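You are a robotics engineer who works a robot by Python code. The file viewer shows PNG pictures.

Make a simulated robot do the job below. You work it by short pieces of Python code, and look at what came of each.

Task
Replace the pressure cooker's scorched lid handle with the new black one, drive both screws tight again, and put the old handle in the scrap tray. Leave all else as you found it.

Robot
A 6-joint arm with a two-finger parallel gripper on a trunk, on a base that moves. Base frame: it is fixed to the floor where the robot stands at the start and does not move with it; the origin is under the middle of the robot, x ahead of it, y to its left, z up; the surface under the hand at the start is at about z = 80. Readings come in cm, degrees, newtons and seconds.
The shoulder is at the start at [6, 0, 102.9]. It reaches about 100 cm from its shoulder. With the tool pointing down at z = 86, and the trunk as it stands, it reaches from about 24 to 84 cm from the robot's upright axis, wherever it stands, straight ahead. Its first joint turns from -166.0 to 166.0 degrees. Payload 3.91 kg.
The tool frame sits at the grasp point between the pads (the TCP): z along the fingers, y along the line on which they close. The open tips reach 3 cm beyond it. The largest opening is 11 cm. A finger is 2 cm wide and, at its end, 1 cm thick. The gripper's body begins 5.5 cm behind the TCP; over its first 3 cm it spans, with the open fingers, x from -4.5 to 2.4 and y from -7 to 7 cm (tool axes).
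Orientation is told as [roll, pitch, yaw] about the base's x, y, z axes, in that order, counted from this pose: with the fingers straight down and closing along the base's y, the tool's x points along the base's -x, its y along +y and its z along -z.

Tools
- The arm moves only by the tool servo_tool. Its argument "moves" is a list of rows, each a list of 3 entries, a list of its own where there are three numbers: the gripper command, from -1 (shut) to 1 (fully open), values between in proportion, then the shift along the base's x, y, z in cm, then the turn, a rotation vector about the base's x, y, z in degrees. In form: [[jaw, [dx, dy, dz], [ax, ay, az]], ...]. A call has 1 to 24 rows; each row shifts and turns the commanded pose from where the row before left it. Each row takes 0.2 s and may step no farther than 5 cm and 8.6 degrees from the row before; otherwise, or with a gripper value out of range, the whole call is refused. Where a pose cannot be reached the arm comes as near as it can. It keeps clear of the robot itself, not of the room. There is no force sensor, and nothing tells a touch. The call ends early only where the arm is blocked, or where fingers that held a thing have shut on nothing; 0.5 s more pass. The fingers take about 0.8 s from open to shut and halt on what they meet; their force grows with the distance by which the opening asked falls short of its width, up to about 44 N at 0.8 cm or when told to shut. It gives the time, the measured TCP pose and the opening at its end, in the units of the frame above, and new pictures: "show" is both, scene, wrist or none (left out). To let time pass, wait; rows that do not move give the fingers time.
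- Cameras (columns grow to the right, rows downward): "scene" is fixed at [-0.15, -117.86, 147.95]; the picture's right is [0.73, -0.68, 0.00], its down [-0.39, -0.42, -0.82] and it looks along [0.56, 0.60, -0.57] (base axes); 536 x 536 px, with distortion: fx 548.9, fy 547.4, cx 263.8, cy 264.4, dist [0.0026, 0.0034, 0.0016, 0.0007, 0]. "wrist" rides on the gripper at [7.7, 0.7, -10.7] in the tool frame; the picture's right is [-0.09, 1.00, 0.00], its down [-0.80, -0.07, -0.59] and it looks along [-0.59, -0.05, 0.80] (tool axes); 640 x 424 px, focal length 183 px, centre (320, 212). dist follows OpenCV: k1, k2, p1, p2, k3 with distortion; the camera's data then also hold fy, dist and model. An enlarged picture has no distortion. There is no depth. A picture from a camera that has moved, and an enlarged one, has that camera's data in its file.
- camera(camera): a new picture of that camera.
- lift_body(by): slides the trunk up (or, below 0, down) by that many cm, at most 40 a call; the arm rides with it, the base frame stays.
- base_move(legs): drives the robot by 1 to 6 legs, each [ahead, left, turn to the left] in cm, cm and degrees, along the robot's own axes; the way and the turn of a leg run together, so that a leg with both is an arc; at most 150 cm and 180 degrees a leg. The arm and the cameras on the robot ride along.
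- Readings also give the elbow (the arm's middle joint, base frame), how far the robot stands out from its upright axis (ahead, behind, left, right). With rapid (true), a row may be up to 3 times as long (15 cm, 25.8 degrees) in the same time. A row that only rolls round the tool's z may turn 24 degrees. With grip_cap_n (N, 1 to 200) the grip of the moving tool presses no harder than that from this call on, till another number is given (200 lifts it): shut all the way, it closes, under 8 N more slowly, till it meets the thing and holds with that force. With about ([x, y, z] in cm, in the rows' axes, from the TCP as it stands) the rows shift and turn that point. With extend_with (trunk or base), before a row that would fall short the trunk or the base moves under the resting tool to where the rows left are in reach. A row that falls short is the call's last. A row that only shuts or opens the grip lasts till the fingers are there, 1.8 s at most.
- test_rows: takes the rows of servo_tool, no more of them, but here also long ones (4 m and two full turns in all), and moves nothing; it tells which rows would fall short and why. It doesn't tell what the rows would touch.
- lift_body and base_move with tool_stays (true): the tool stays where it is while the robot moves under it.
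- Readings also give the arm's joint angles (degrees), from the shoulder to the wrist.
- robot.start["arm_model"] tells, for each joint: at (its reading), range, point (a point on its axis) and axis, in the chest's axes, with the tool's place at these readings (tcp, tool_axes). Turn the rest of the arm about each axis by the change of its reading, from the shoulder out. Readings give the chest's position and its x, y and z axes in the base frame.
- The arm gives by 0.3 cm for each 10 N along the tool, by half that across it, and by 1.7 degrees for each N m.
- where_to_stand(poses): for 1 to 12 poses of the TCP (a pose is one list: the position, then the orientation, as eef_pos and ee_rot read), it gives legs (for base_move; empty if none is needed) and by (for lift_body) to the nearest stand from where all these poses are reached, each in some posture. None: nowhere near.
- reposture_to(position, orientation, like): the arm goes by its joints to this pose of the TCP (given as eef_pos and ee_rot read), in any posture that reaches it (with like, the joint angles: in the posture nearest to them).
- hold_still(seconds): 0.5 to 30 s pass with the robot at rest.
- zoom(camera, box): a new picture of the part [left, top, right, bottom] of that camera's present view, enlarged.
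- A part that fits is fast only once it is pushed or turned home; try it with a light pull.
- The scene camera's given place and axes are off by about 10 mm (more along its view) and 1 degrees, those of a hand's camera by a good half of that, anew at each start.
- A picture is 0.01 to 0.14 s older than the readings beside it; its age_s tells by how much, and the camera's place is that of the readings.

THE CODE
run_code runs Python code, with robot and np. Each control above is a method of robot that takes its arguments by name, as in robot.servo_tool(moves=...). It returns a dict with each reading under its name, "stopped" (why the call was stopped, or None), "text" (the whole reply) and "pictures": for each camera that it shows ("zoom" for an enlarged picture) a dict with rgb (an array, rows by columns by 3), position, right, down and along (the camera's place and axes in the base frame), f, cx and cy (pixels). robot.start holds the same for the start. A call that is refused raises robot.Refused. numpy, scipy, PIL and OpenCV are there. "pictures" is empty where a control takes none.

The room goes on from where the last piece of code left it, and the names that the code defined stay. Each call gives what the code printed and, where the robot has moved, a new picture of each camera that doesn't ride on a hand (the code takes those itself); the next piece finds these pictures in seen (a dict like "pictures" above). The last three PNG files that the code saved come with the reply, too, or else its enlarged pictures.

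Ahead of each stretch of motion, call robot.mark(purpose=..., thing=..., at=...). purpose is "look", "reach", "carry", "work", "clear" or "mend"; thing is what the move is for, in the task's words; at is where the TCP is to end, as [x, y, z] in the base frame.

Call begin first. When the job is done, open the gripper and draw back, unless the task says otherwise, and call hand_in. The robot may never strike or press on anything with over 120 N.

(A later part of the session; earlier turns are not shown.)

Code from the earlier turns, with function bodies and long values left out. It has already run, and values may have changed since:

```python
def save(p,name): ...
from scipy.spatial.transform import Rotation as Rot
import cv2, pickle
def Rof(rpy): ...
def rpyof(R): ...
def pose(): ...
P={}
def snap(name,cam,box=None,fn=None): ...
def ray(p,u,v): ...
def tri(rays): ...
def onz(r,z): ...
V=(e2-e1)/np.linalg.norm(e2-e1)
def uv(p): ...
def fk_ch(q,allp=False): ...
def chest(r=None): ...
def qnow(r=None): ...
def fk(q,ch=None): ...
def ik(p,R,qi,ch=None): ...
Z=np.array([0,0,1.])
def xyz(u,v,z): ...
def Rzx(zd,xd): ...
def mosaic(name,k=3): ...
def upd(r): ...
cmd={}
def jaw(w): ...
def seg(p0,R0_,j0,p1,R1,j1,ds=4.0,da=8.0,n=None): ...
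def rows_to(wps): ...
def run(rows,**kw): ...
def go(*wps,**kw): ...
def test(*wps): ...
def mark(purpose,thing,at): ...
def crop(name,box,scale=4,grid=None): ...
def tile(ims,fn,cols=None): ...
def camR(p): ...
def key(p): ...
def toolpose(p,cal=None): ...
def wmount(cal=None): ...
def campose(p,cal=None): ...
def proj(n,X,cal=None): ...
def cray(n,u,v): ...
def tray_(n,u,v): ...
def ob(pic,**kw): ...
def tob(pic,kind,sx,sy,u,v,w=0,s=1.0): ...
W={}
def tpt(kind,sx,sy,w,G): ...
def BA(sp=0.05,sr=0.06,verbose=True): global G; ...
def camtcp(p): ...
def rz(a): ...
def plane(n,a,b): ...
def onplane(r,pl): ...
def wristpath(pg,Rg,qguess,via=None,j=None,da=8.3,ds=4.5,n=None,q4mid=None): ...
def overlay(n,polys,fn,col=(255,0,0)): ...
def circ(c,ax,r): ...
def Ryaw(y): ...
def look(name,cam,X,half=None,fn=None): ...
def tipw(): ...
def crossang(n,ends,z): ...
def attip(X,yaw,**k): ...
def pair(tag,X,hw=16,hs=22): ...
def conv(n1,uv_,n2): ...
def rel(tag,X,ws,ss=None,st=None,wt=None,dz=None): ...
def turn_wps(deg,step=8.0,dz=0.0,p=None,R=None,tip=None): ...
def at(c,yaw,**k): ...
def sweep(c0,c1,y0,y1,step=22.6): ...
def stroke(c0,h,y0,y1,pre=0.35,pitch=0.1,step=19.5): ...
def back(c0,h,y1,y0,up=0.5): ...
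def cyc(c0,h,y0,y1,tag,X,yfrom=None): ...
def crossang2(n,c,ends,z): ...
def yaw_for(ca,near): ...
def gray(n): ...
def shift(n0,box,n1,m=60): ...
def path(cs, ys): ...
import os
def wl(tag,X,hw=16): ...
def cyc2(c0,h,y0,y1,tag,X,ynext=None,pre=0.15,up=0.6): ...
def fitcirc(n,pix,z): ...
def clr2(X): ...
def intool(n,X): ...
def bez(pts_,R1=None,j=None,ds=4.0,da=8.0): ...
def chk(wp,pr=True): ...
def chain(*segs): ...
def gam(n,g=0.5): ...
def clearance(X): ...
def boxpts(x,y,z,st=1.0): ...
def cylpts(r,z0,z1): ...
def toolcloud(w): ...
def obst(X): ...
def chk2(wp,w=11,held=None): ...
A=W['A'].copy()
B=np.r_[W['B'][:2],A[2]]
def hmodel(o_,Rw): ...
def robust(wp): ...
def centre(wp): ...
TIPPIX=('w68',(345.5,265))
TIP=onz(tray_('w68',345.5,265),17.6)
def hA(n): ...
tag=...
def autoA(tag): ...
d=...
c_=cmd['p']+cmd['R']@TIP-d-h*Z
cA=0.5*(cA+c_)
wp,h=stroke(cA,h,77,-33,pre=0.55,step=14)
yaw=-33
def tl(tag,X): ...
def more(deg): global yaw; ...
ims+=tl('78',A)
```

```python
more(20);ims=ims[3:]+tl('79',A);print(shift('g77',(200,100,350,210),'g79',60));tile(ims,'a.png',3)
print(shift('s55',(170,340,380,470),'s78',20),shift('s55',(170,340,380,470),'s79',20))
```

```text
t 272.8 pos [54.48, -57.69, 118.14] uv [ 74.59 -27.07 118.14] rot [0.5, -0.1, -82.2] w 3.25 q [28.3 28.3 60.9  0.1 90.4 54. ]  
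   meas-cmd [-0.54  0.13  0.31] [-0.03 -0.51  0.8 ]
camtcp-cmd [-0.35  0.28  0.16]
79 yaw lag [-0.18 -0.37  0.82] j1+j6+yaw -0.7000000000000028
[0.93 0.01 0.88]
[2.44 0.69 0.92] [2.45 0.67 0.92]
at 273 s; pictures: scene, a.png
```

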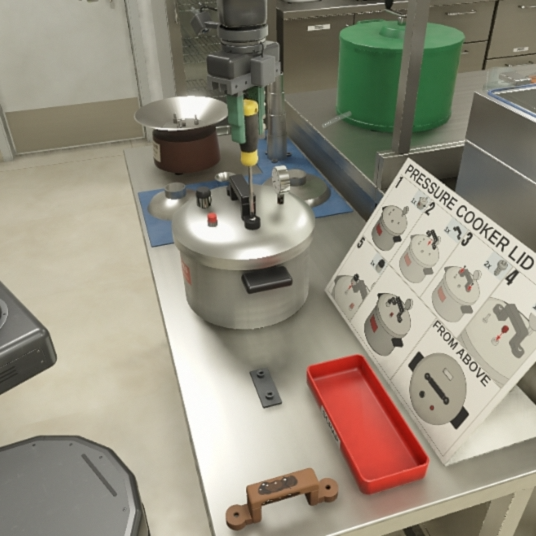

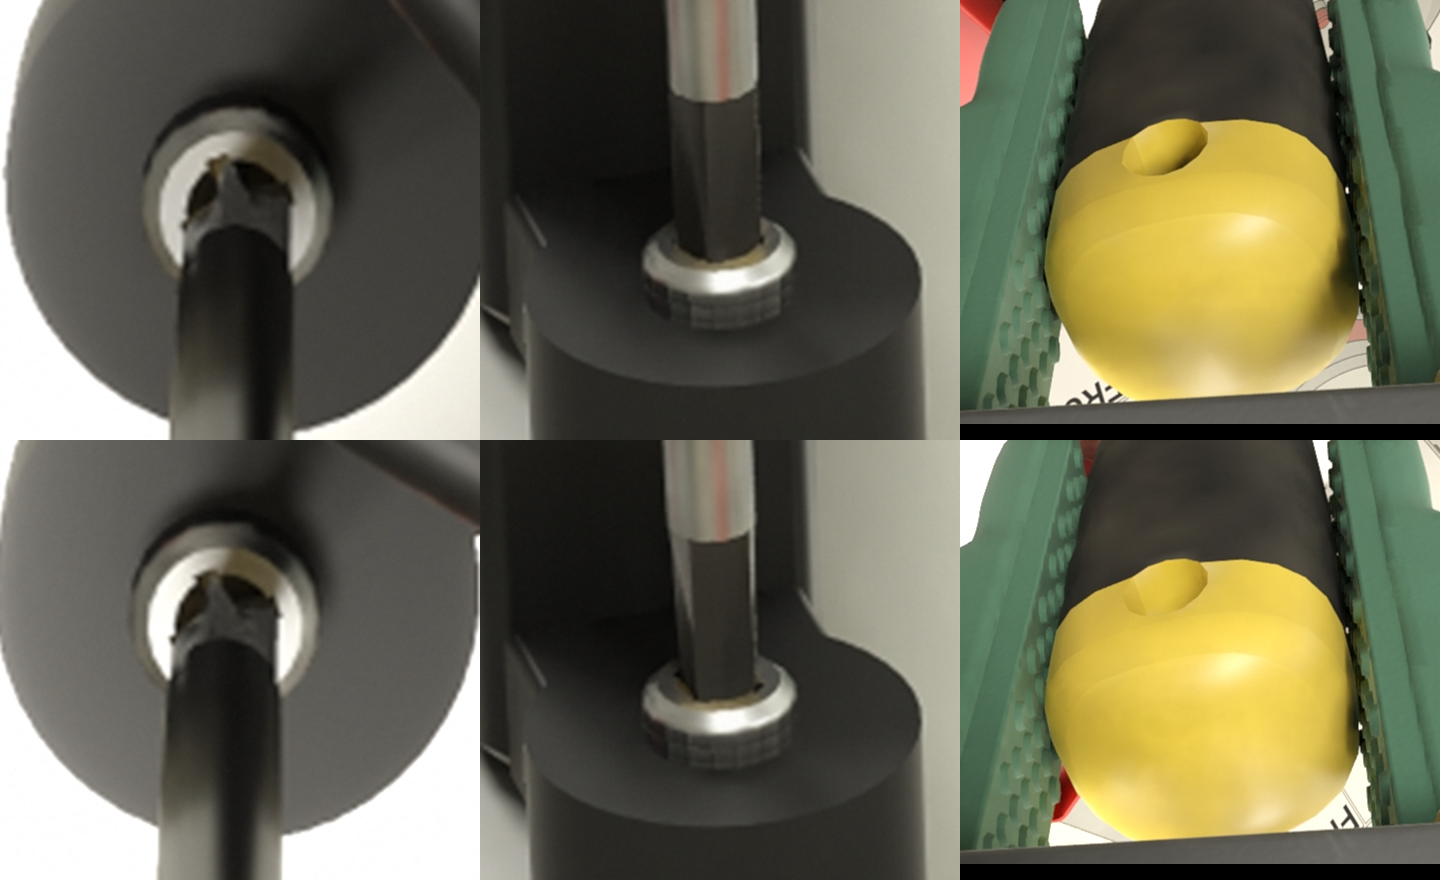

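```python
more(15);ims=ims[3:]+tl('80',A);print(shift('g77',(200,100,350,210),'g80',60));tile(ims,'a.png',3)
print(shift('s78',(170,340,380,470),'s80',20))
```

```text
t 273.6 pos [54.47, -57.74, 118.14] uv [ 74.6  -27.12 118.14] rot [0.5, 0.1, -96.5] w 3.25 q [28.4 28.3 60.9  0.3 90.3 68.2]  
   meas-cmd [-0.57  0.08  0.32] [ 0.04 -0.51  1.5 ]
camtcp-cmd [-0.35  0.05  0.17]
80 yaw lag [-0.08 -0.48  1.64] j1+j6+yaw -1.4000000000000057
[0.45 0.22 0.89]
[0.03 0.   1.  ]
at 274 s; pictures: scene, a.png
```

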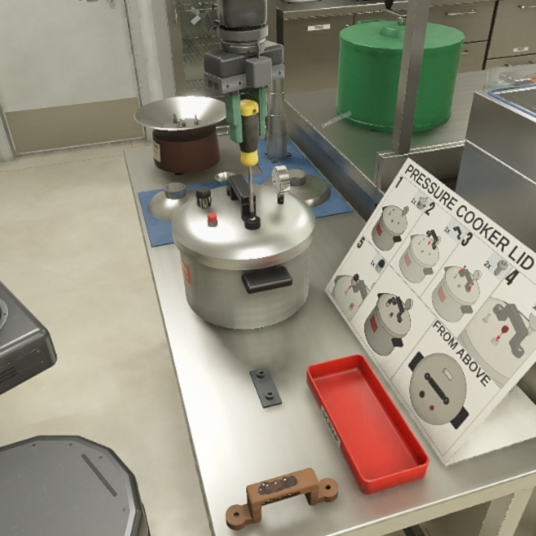

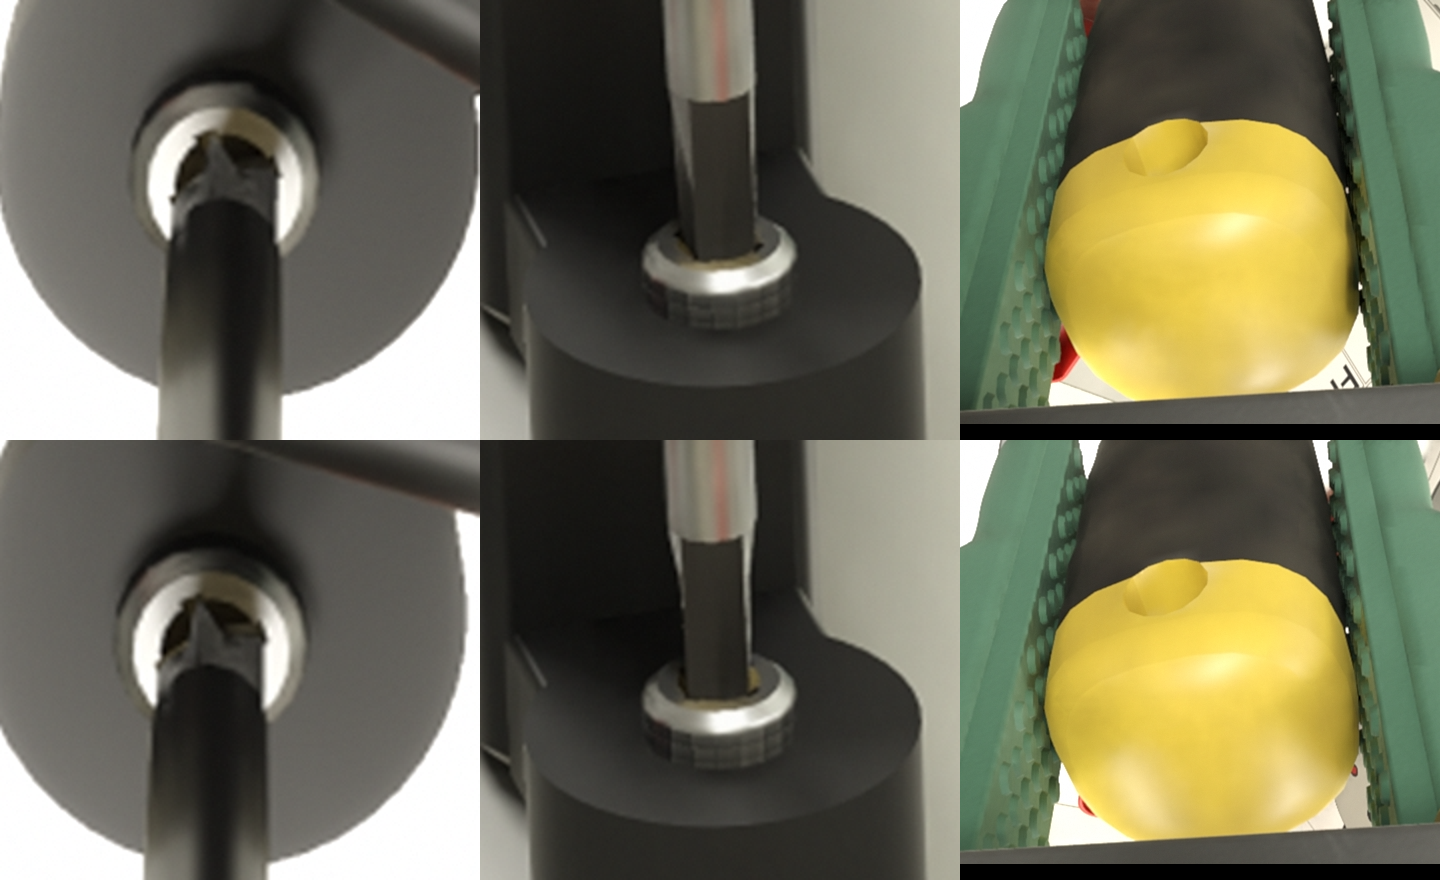

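```python
more(10);ims=ims[3:]+tl('81',A);print(shift('g77',(200,100,350,210),'g81',60));tile(ims,'a.png',3)
print(shift('s78',(170,340,380,470),'s81',20))
```

```text
t 274.2 pos [54.58, -57.6, 118.2] uv [ 74.64 -26.94 118.2 ] rot [0.1, 0.0, -106.0] w 3.25 q [28.2 28.5 60.6  0.  90.6 78.1]  
   meas-cmd [-0.47  0.23  0.38] [-0.03 -0.1   2.  ]
camtcp-cmd [-0.41  0.09  0.19]
81 yaw lag [-0.2  -0.26  1.78] j1+j6+yaw -1.7000000000000028
[0.47 0.24 0.9 ]
[ 0.04 -0.    1.  ]
at 274 s; pictures: scene, a.png
```

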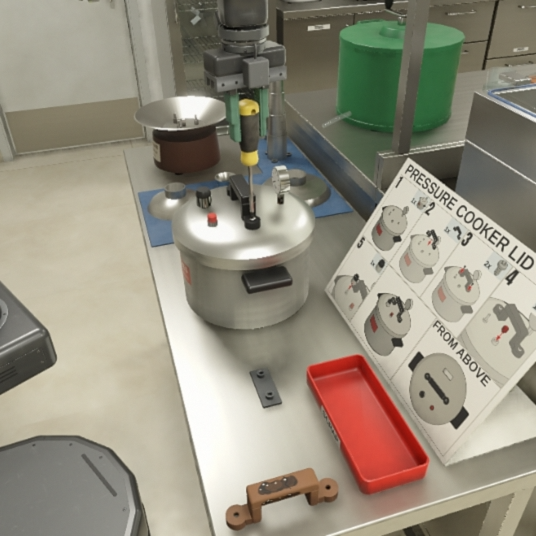

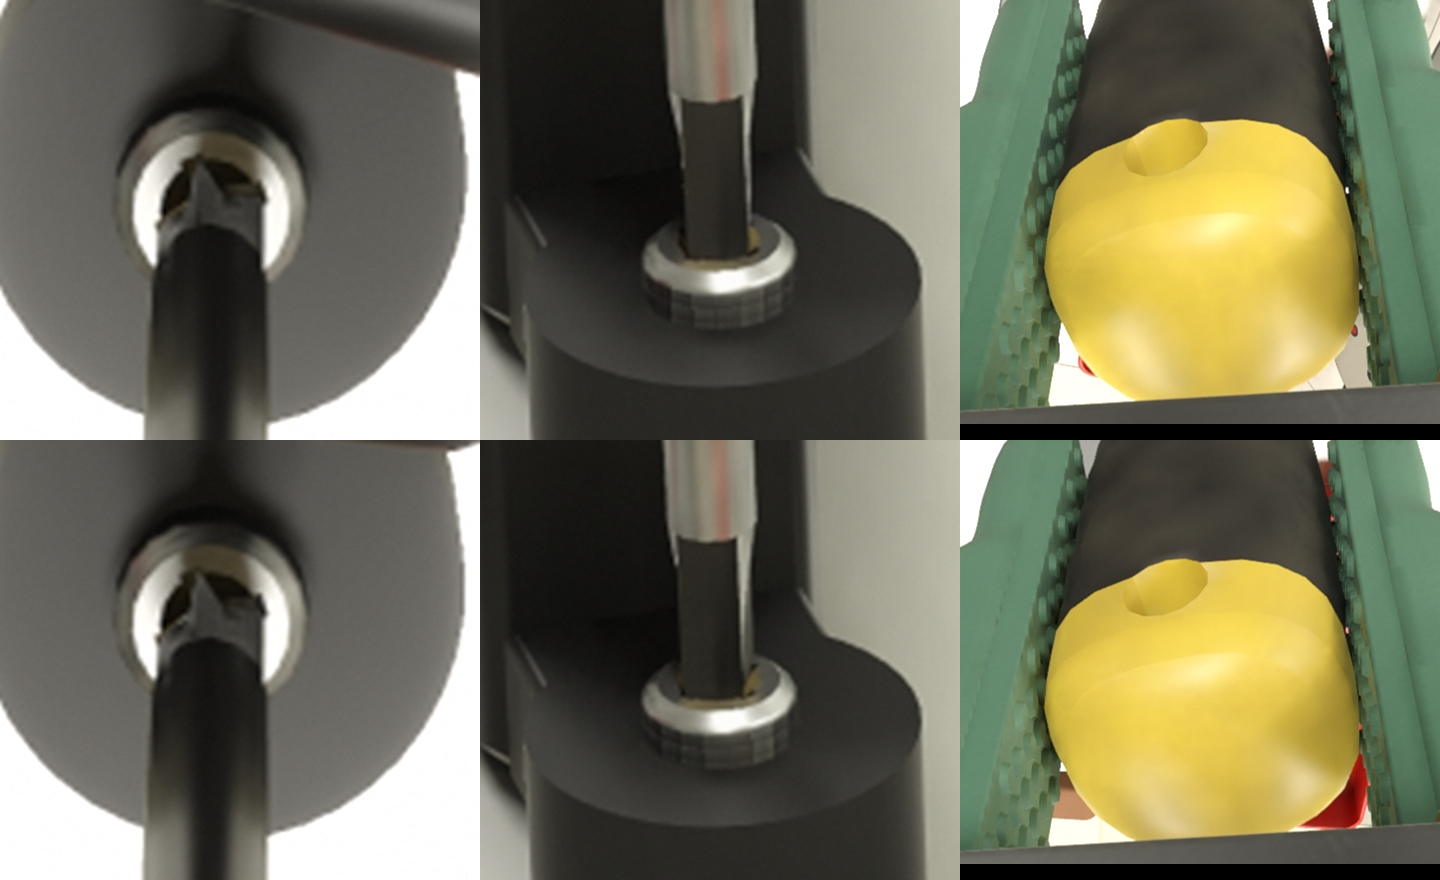

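```python
def edge_y(n,x0,x1,y0,y1):
    g=gray(n)[y0:y1,x0:x1].mean(1);dg=-np.diff(g);k=dg.argmax();w=np.clip(dg[max(k-3,0):k+4],0,None);return y0+max(k-3,0)+0.5+(w*np.arange(len(w))).sum()/w.sum()
for n in('s9','s10','s11','s13','s15a','s16a','s17a','s18a','s19a','s70','s77','s78','s79','s80','s81'):
    print(n,round(edge_y(n,260,274,180,245),2))
tile([crop(n,(220,270,320,360),6) for n in('s9','s81')],'a.png')
```

```text
s9 230.31
s10 230.35
s11 225.22
s13 220.58
s15a 215.8
s16a 210.46
s17a 205.78
s18a 201.3
s19a 197.93
s70 203.93
s77 230.67
s78 230.28
s79 230.36
s80 230.42
s81 230.26
at 274 s; pictures: a.png
```

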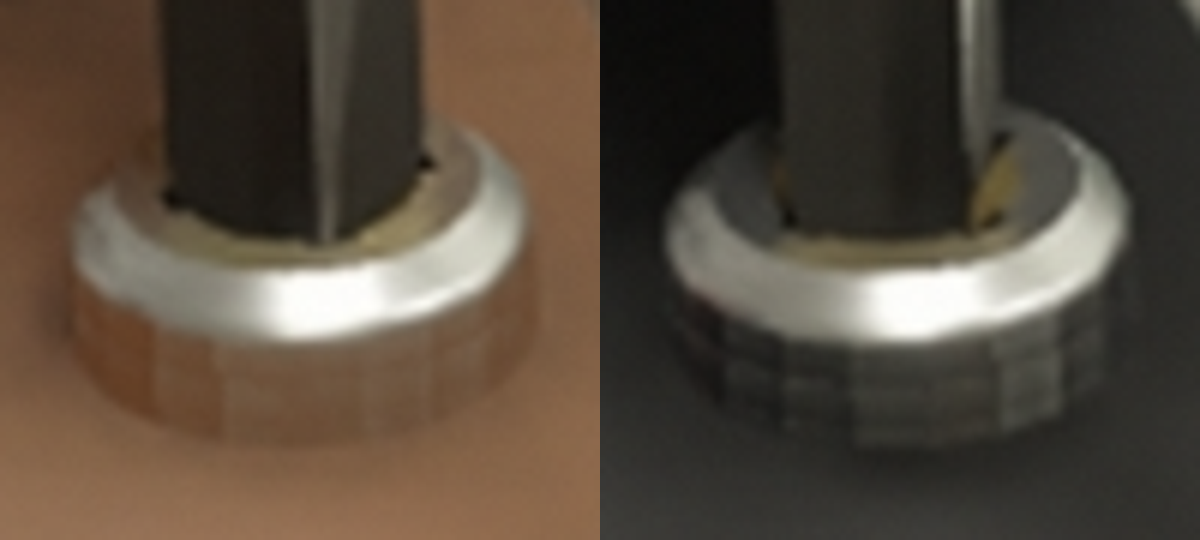

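```python
more(10);ims=ims[3:]+tl('82',A);print(shift('g77',(200,100,350,210),'g82',60));tile(ims,'a.png',3)
print(shift('s78',(170,340,380,470),'s82',20),edge_y('s82',260,274,180,245))
```

```text
t 275.0 pos [54.61, -57.65, 118.2] uv [ 74.69 -26.97 118.2 ] rot [0.1, 0.1, -116.3] w 3.25 q [28.3 28.6 60.4  0.1 90.8 88.2]  
   meas-cmd [-0.46  0.18  0.38] [ 0.04 -0.13  1.7 ]
camtcp-cmd [-0.37  0.2   0.32]
82 yaw lag [-0.1  -0.07  1.63] j1+j6+yaw -1.5
[0.45 0.27 0.9 ]
[0.02 0.01 1.  ] 230.4212161705701
at 275 s; pictures: scene, a.png
```

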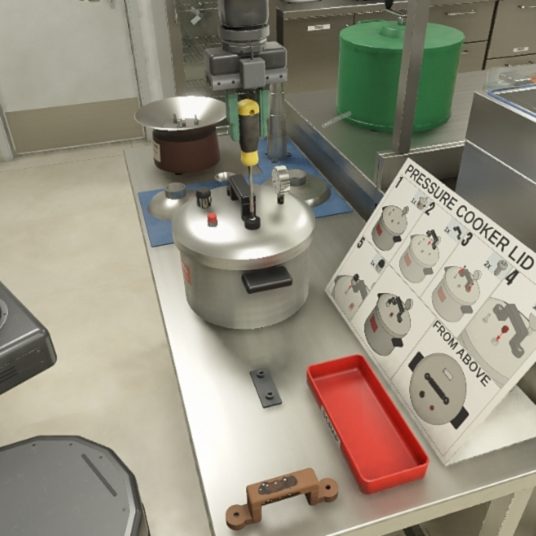

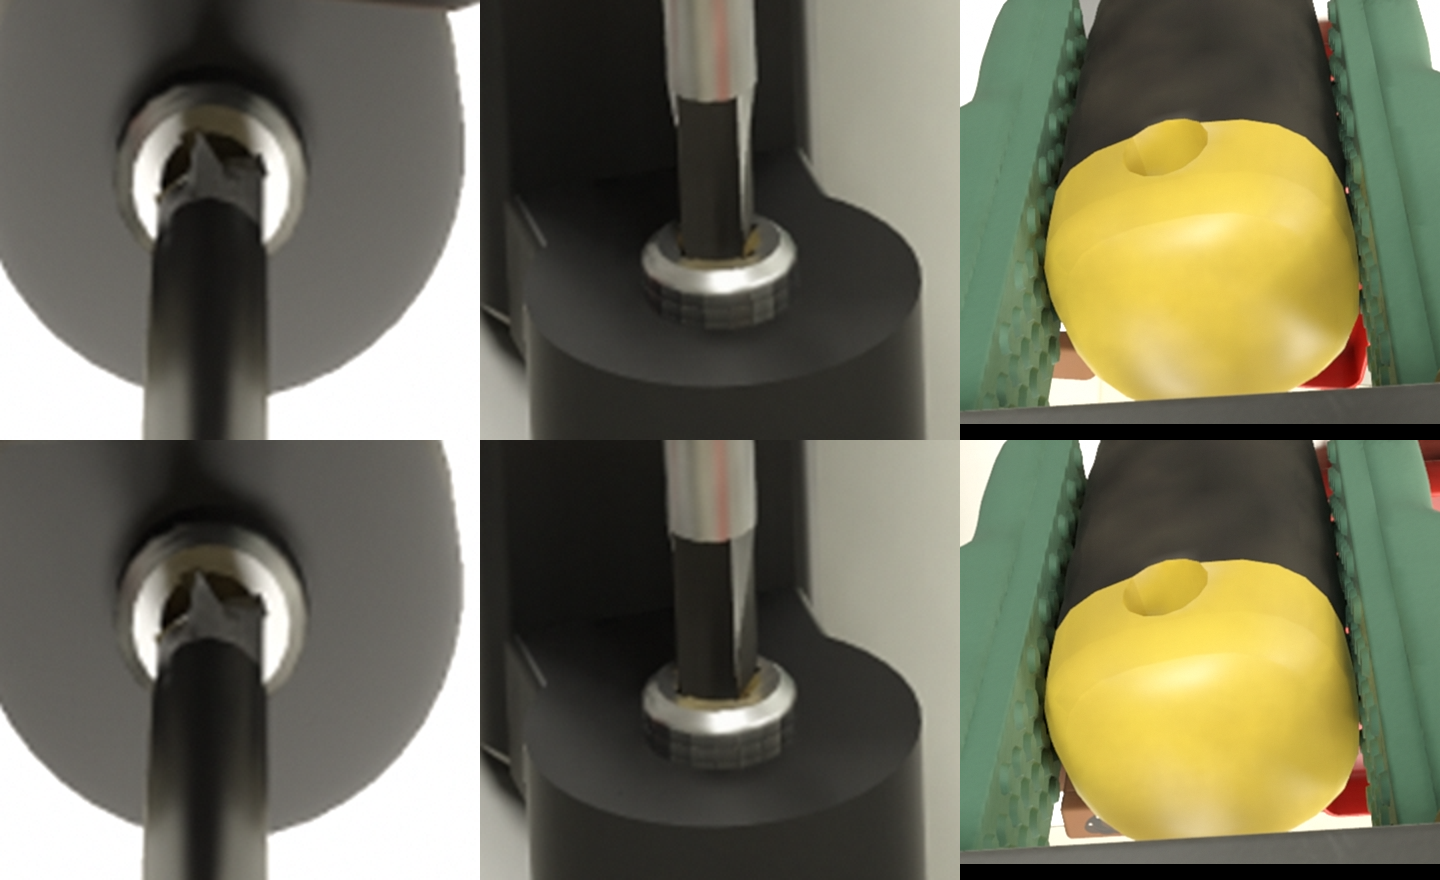

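```python
def ymask(n):
    a=np.asarray(P[n]['rgb']).astype(np.float32);s=(a[...,0]-a[...,2]);loc=cv2.dilate(cv2.GaussianBlur(s,(0,0),1),np.ones((9,9)));return np.clip(s/np.maximum(loc,60),0,1)
def prof(n):
    m=ymask(n);out=[]
    for x in range(205,440):
        c=m[100:200,x];k=np.argmax(c>0.5);out.append(100+k-1+(0.5-c[k-1])/(c[k]-c[k-1]))
    return np.array(out)
from scipy.ndimage import gaussian_filter1d as gf
p0=gf(prof('g77'),1.5);g0=np.gradient(p0);sel=slice(45,130)
for n in('g78','g79','g80','g81','g82'):
    dp=gf(prof(n),1.5)-p0;s=np.linalg.lstsq(np.c_[-g0[sel],np.ones(85)],dp[sel],rcond=None)[0];s2=np.linalg.lstsq(np.c_[-g0,np.ones(len(g0))],dp,rcond=None)[0];print(n,np.round(s,3),np.round(s2,3))
tile([crop('w'+n,(int(conv(*TIPPIX,'w'+n)[0])-50,int(conv(*TIPPIX,'w'+n)[1])-45,int(conv(*TIPPIX,'w'+n)[0])+50,int(conv(*TIPPIX,'w'+n)[1])+45),5) for n in('77','78','79','80','81','82')],'a.png',3)
tile([crop('s'+n,(220,265,320,355),5) for n in('77','78','79','80','81','82')],'b.png',3)
p=robot.camera(camera='wrist');print(p['text'])
```

```text
g78 [-0.12  0.08] [-0.08  0.06]
g79 [-0.07  0.12] [-0.08  0.1 ]
g80 [-0.09  0.11] [-0.09  0.09]
g81 [-0.05  0.13] [-0.1   0.11]
g82 [-0.07  0.16] [-0.1   0.12]
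taken
at 275 s; pictures: a.png, b.png
```

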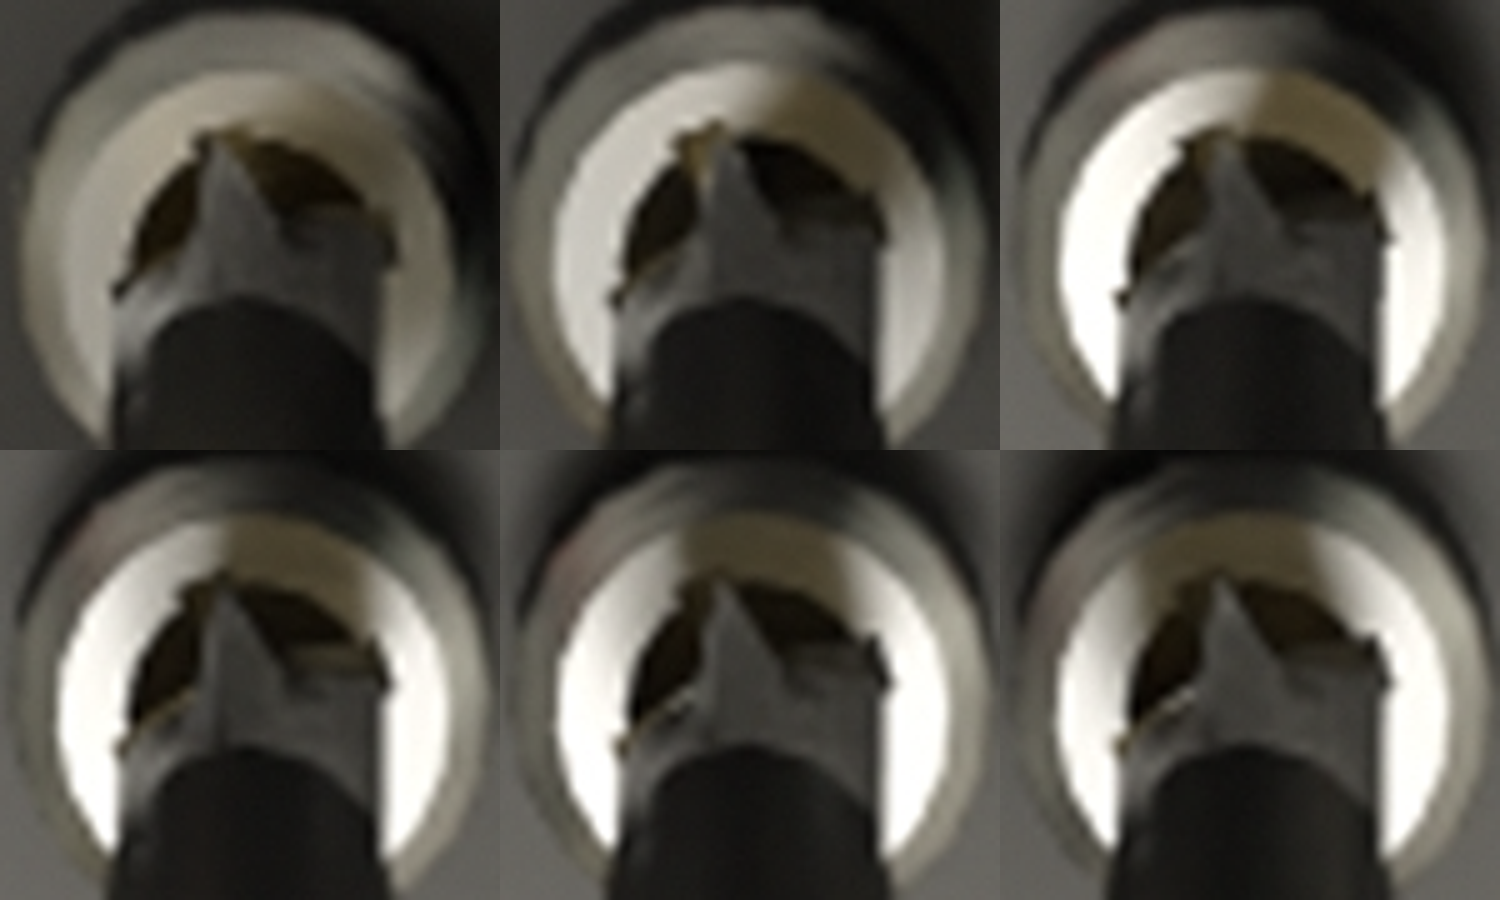

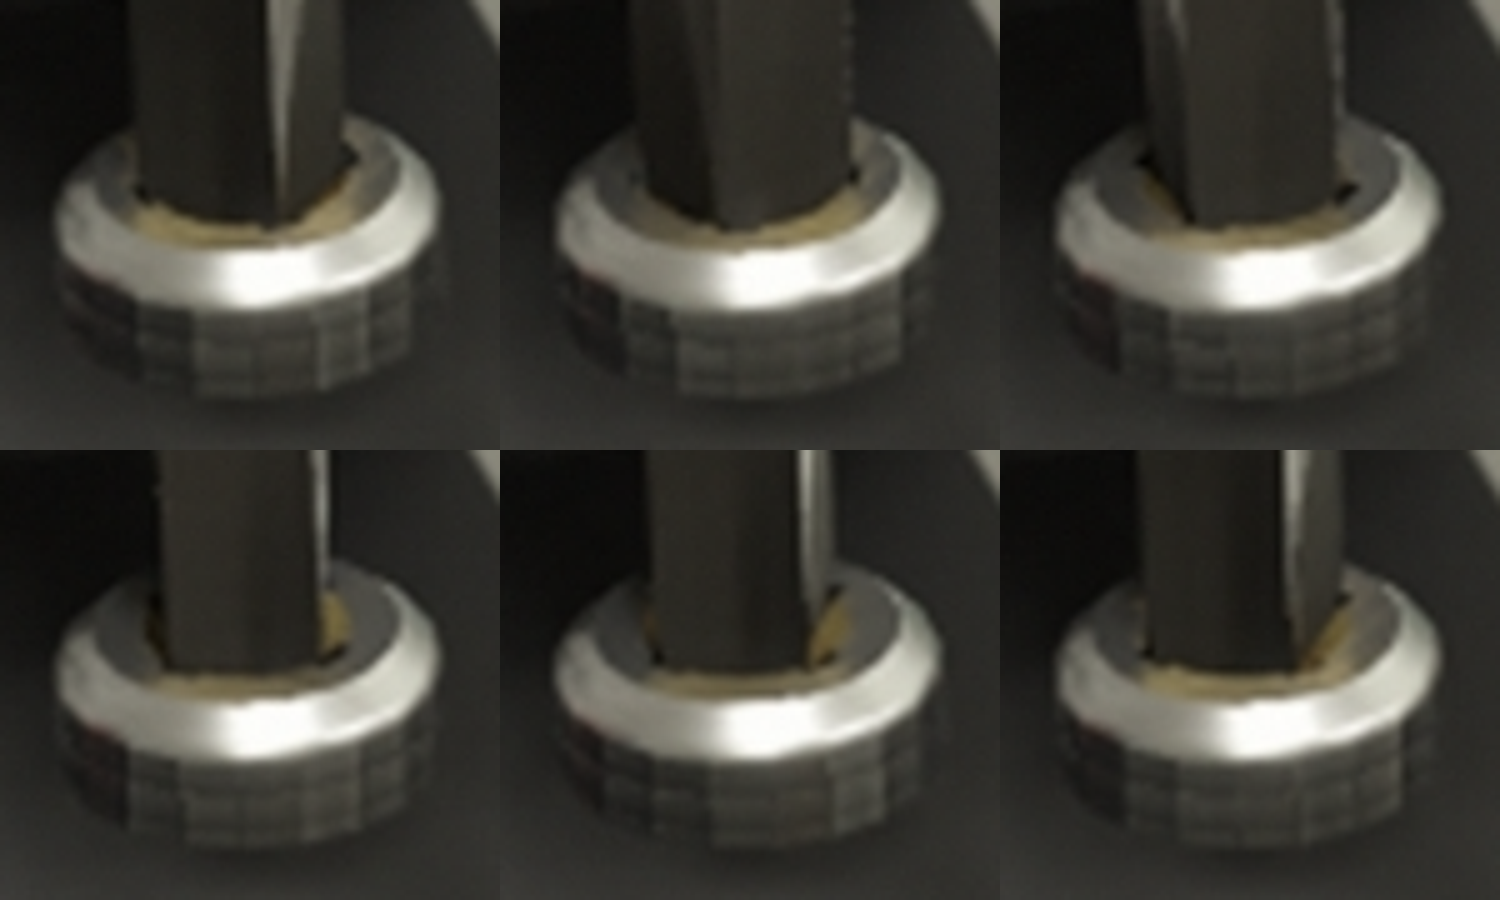

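```python
def rim(n):
    g=gray(n)[270:335,264:277].mean(1);g=gf(g,0.7)
    idx_=np.where(g>0.5*(g.max()+120))[0];k=idx_[0]
    while k+1 in idx_:k+=1
    dg=-np.diff(g);k=k-2+dg[k-2:k+5].argmax();w=np.clip(dg[k-3:k+4],0,None);lo=270+k-3+.5+(w*np.arange(7)).sum()/w.sum()
    k2=k-15+(-dg[k-15:k-6]).argmax();w=np.clip(-dg[k2-2:k2+3],0,None);up=270+k2-2+.5+(w*np.arange(5)).sum()/w.sum()
    return round(up,2),round(lo,2)
for n in('s8','s9','s10','s11','s12','s13','s14','s15a','s15b','s16b','s17b','s18b','s19a','s19b','s68','s70','s71','s72','s73','s74','s75','s76','s77','s78','s79','s80','s81','s82'):
    try:print(n,rim(n))
    except Exception as ex:print(n,ex)
tile([crop('w9',(267,140,367,230),5),crop('w10',(267,166,367,256),5),crop('w11',(273,152,373,242),5)],'a.png')
```

```text
s8 (np.float64(314.67), np.float64(325.73))
s9 (np.float64(314.66), np.float64(325.74))
s10 (np.float64(314.28), np.float64(325.29))
s11 (np.float64(310.54), np.float64(321.49))
s12 (np.float64(310.53), np.float64(321.45))
s13 (np.float64(305.73), np.float64(316.65))
s14 (np.float64(305.71), np.float64(316.62))
s15a (np.float64(301.08), np.float64(311.89))
s15b (np.float64(300.99), np.float64(311.82))
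s16b (np.float64(296.31), np.float64(307.18))
s17b (np.float64(291.52), np.float64(302.37))
s18b (np.float64(286.87), np.float64(297.61))
s19a (np.float64(284.28), np.float64(294.6))
s19b (np.float64(284.19), np.float64(294.65))
s68 (np.float64(283.65), np.float64(294.41))
s70 (np.float64(289.36), np.float64(300.2))
s71 attempt to get argmax of an empty sequence
s72 attempt to get argmax of an empty sequence
s73 (np.float64(298.58), np.float64(309.69))
s74 (np.float64(277.7), np.float64(291.06))
s75 (np.float64(282.52), np.float64(296.71))
s76 (np.float64(286.76), np.float64(299.87))
s77 (np.float64(314.66), np.float64(326.11))
s78 (np.float64(314.72), np.float64(326.3))
s79 (np.float64(314.69), np.float64(326.37))
s80 (np.float64(314.78), np.float64(326.35))
s81 (np.float64(314.74), np.float64(326.34))
s82 (np.float64(314.98), np.float64(326.37))
at 275 s; pictures: a.png
```

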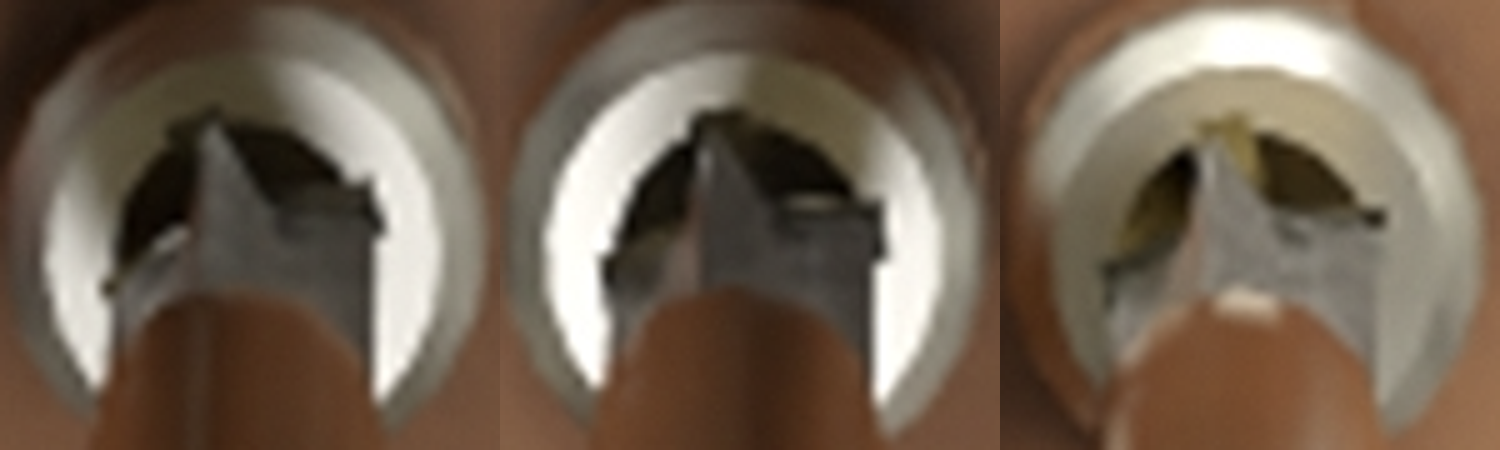

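```python
mark('carry','screwdriver',B+18*Z)
go(at(cA+1.2*Z,yaw,n=2));pair('83',A+0.5*Z);print('free yaw lag',Rot.from_matrix(camtcp(P['w83'])[1]@cmd['R'].T).as_rotvec(degrees=True))
```

```text
t 275.8 pos [54.86, -57.69, 118.47] uv [ 74.93 -26.9  118.47] rot [-0.7, 1.2, -117.2] w 3.25 q [28.6 28.6 59.4  1.2 92.6 89. ]  
   meas-cmd [-0.21  0.14 -1.51] [1.39 0.06 0.81]
camtcp-cmd [-0.27  0.2  -1.53]
free yaw lag [1.21 0.19 0.55]
at 276 s; pictures: scene, pair83.png
```

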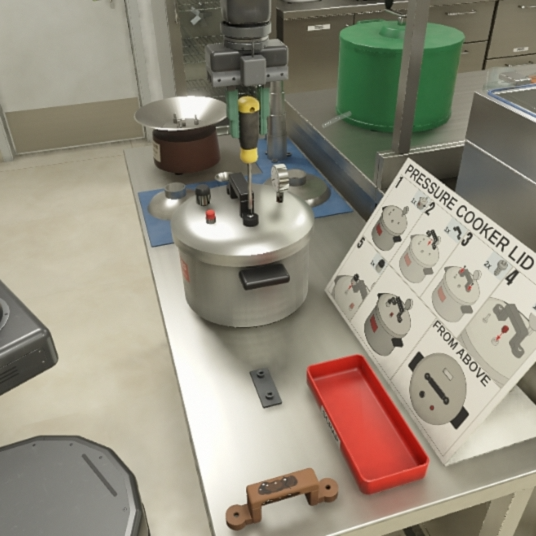

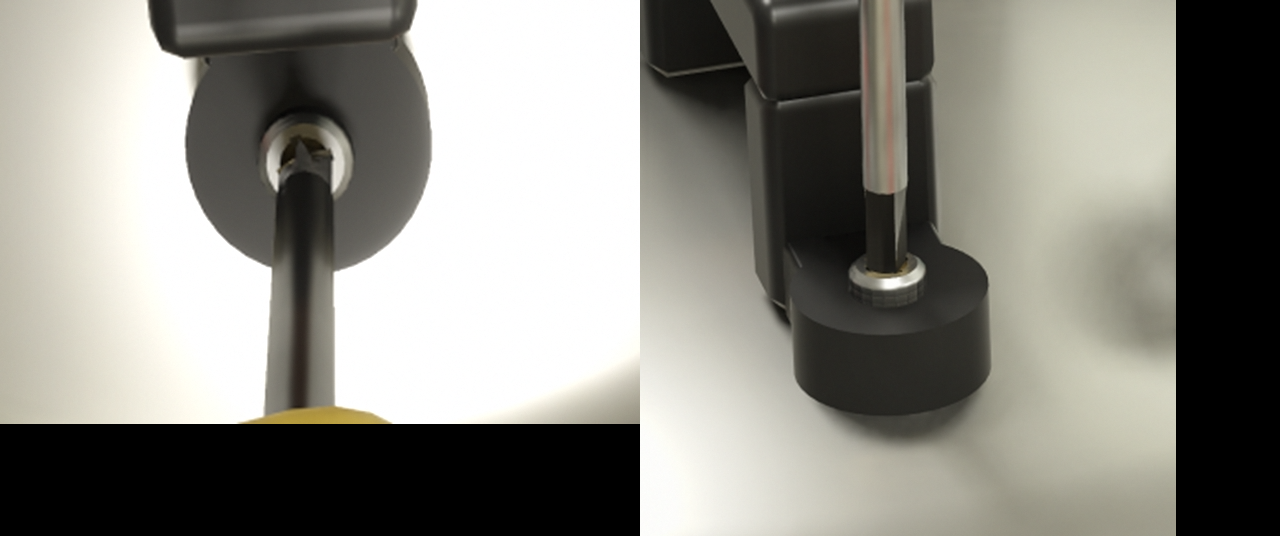

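```python
snap('s83w','scene',[160,150,340,330])
mark('mend','pressure cooker',A+17.2*Z)
go(at(cA-0.5*Z,yaw,n=6),at(cA-0.5*Z,yaw+6,n=2));yaw+=6
pair('84',A+0.5*Z);print('yaw lag',Rot.from_matrix(camtcp(P['w84'])[1]@cmd['R'].T).as_rotvec(degrees=True));snap('s84w','scene',[160,150,340,330])
```

```text
t 277.7 pos [54.61, -57.78, 118.18] uv [ 74.75 -27.09 118.18] rot [-0.3, -0.1, -112.0] w 3.25 q [28.2 28.6 60.4 -0.2 91.1 84. ]  
   meas-cmd [-0.45  0.05 -0.1 ] [ 0.02  0.32 -0.  ]
camtcp-cmd [-0.34  0.13 -0.25]
yaw lag [-0.01  0.31  0.  ]
at 278 s; pictures: scene, s83w.png, pair84.png, s84w.png
```

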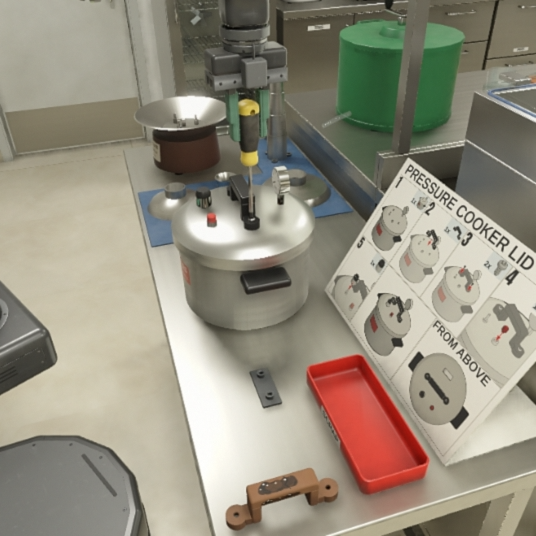

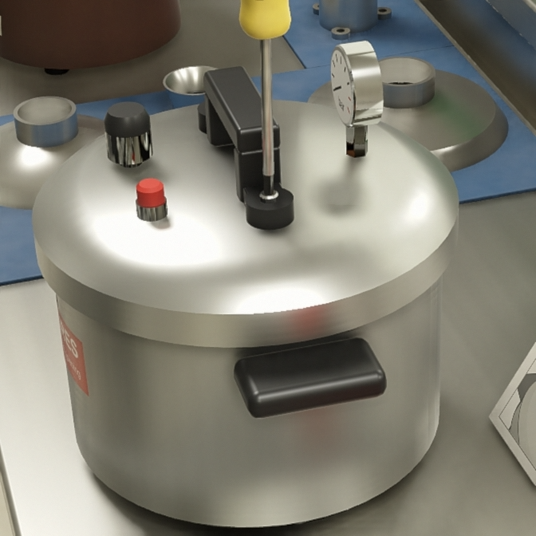

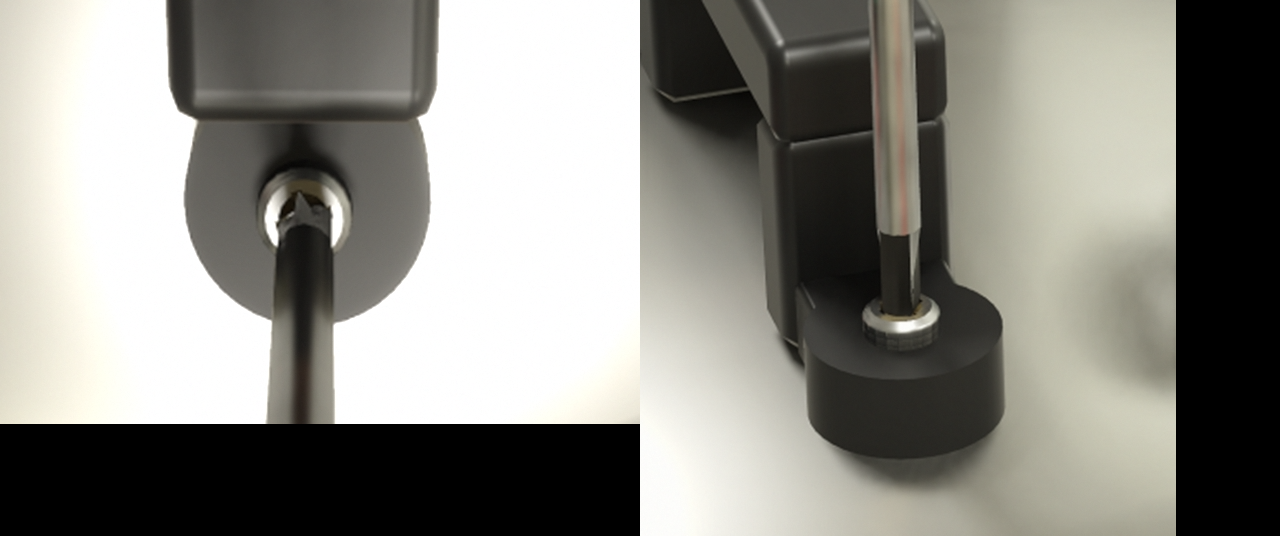

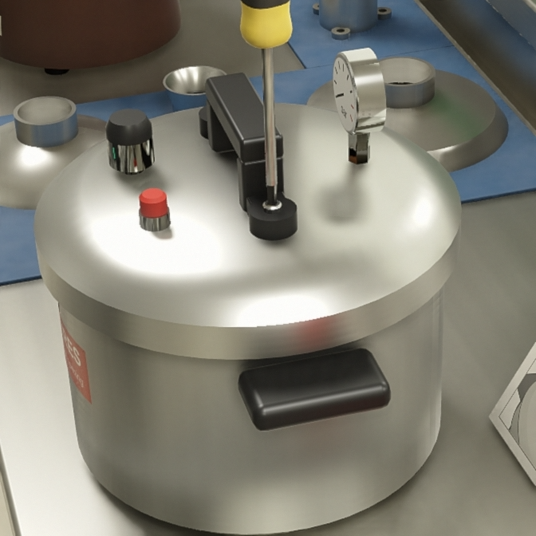

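```python
mark('clear','near screw',A+19*Z)
go(at(cA+0.1*Z,yaw,n=3));pair('85',A+0.5*Z)
```

```text
t 278.5 pos [54.71, -57.78, 118.64] uv [ 74.83 -27.05 118.64] rot [0.1, 0.3, -112.1] w 3.25 q [28.3 28.4 59.8  0.3 91.6 83.9]  
   meas-cmd [-0.35  0.05 -0.24] [ 0.24 -0.21 -0.1 ]
camtcp-cmd [-0.25  0.07 -0.22]
at 279 s; pictures: scene, pair85.png
```

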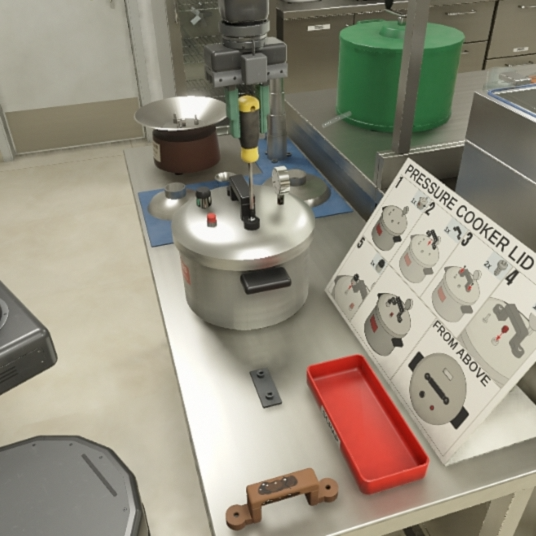

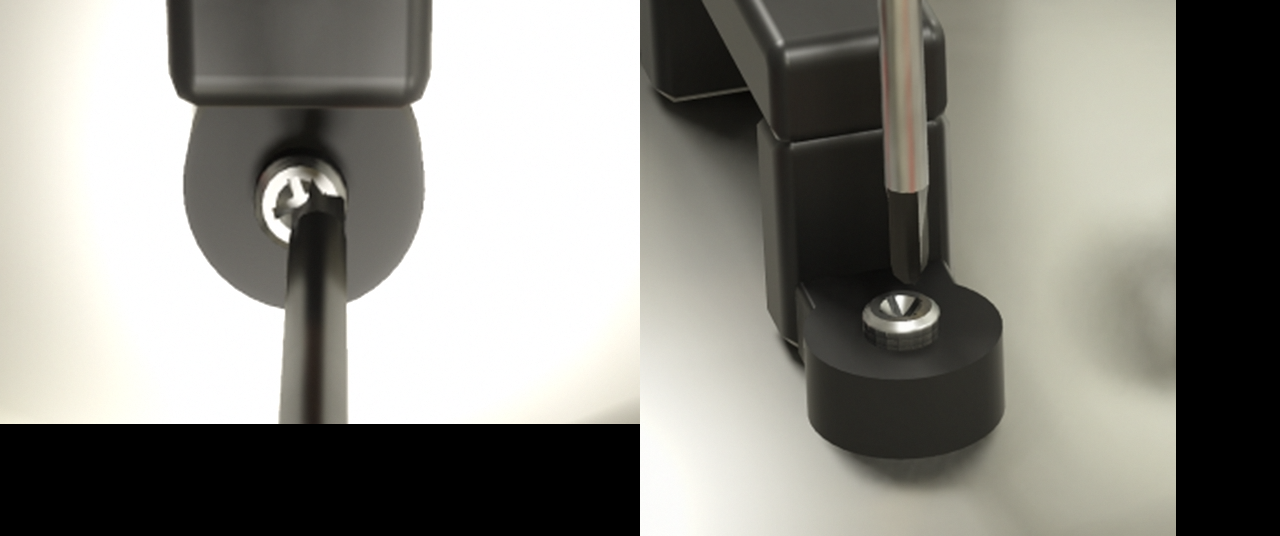

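```python
B=np.r_[W['stB'][:2],A[2]]-0.08*V;cB=cA+(B-A)
cs=[cA+2.2*Z-0.1*V,cA+4.2*Z-0.1*V,cA+5.8*Z+0.4*V,cA+6.3*Z+2.3*V,cA+6.4*Z+4.3*V,cA+6.4*Z+6.3*V,cB+6.4*Z-4.3*V,cB+6.3*Z-2.3*V,cB+5.8*Z-0.4*V,cB+4.6*Z,cB+3.3*Z,cB+2.2*Z]
mark('carry','screwdriver',B+18*Z)
go(*path(cs,np.linspace(yaw,131,13)[1:]),rapid=True)
pair('86',B+0.5*Z);look('w86h','wrist',(A+B)/2,45)
```

```text
t 281.4 pos [60.44, -46.5, 120.81] uv [ 74.89 -14.39 120.81] rot [0.2, 0.2, 130.9] w 3.25 q [  14.5   27.8   57.5   -0.2   94.5 -145.2]  
   meas-cmd [-0.33  0.21 -0.17] [-0.28  0.02 -0.1 ]
camtcp-cmd [-0.35  0.18 -0.28]
at 281 s; pictures: scene, pair86.png, w86h.png
```

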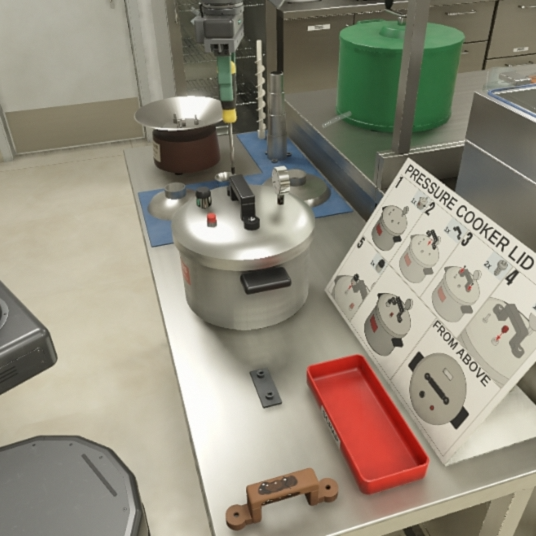

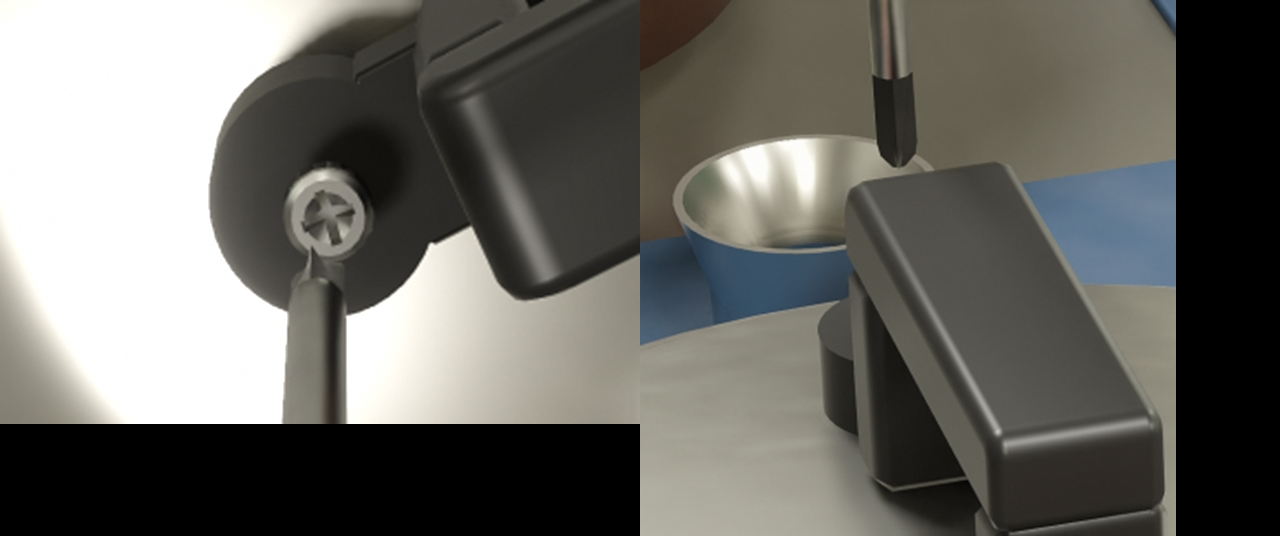

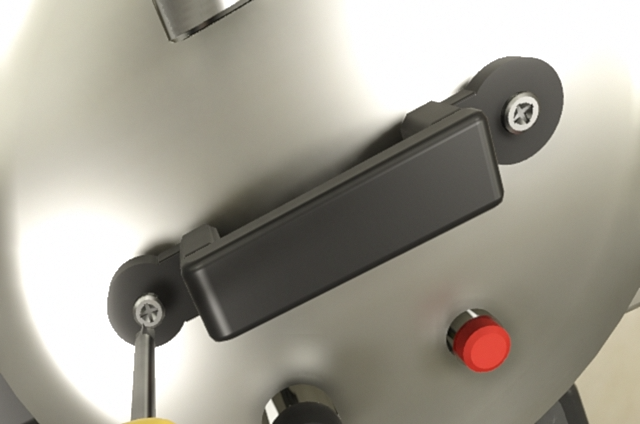

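```python
B3=B+0.52*Z
d=rel('86',B3,(328.5,218),dz=1.84);print(rel('86',B3,(328.5,218),st=(257,168)))
ca=crossang2('w86',(328.5,218),[(321,191),(355,209),(336,244),(301,227)],B3[2]);yB=yaw_for(ca,130);print(yB)
cB=cmd['p']+cmd['R']@TIP-d-0.5*Z
mark('work','far screw',B+17.2*Z)
go(at(cB+(0.5+0.25)*Z,yB,n=2));pair('87',B+0.5*Z)
```

```text
wt [319. 265.] tip-target [0.06 0.09 1.84] res [ 0. -0.  0.]
wt [319. 265.] tip-target [0.04 0.11 1.72] res [-0.07 -0.57 -0.8  -0.19]
[0.04 0.11 1.72]
cross [ -38.21 -126.13  142.38   53.26] -37.17541742465273
130.82458257534728
t 282.2 pos [60.39, -46.68, 119.22] uv [ 74.92 -14.58 119.22] rot [0.1, -0.1, 130.7] w 3.25 q [  14.6   28.1   59.5    0.    92.4 -145.3]  
   meas-cmd [-0.32  0.13 -0.17] [ 0.01  0.14 -0.12]
camtcp-cmd [-0.21  0.27 -0.27]
at 282 s; pictures: scene, pair87.png
```

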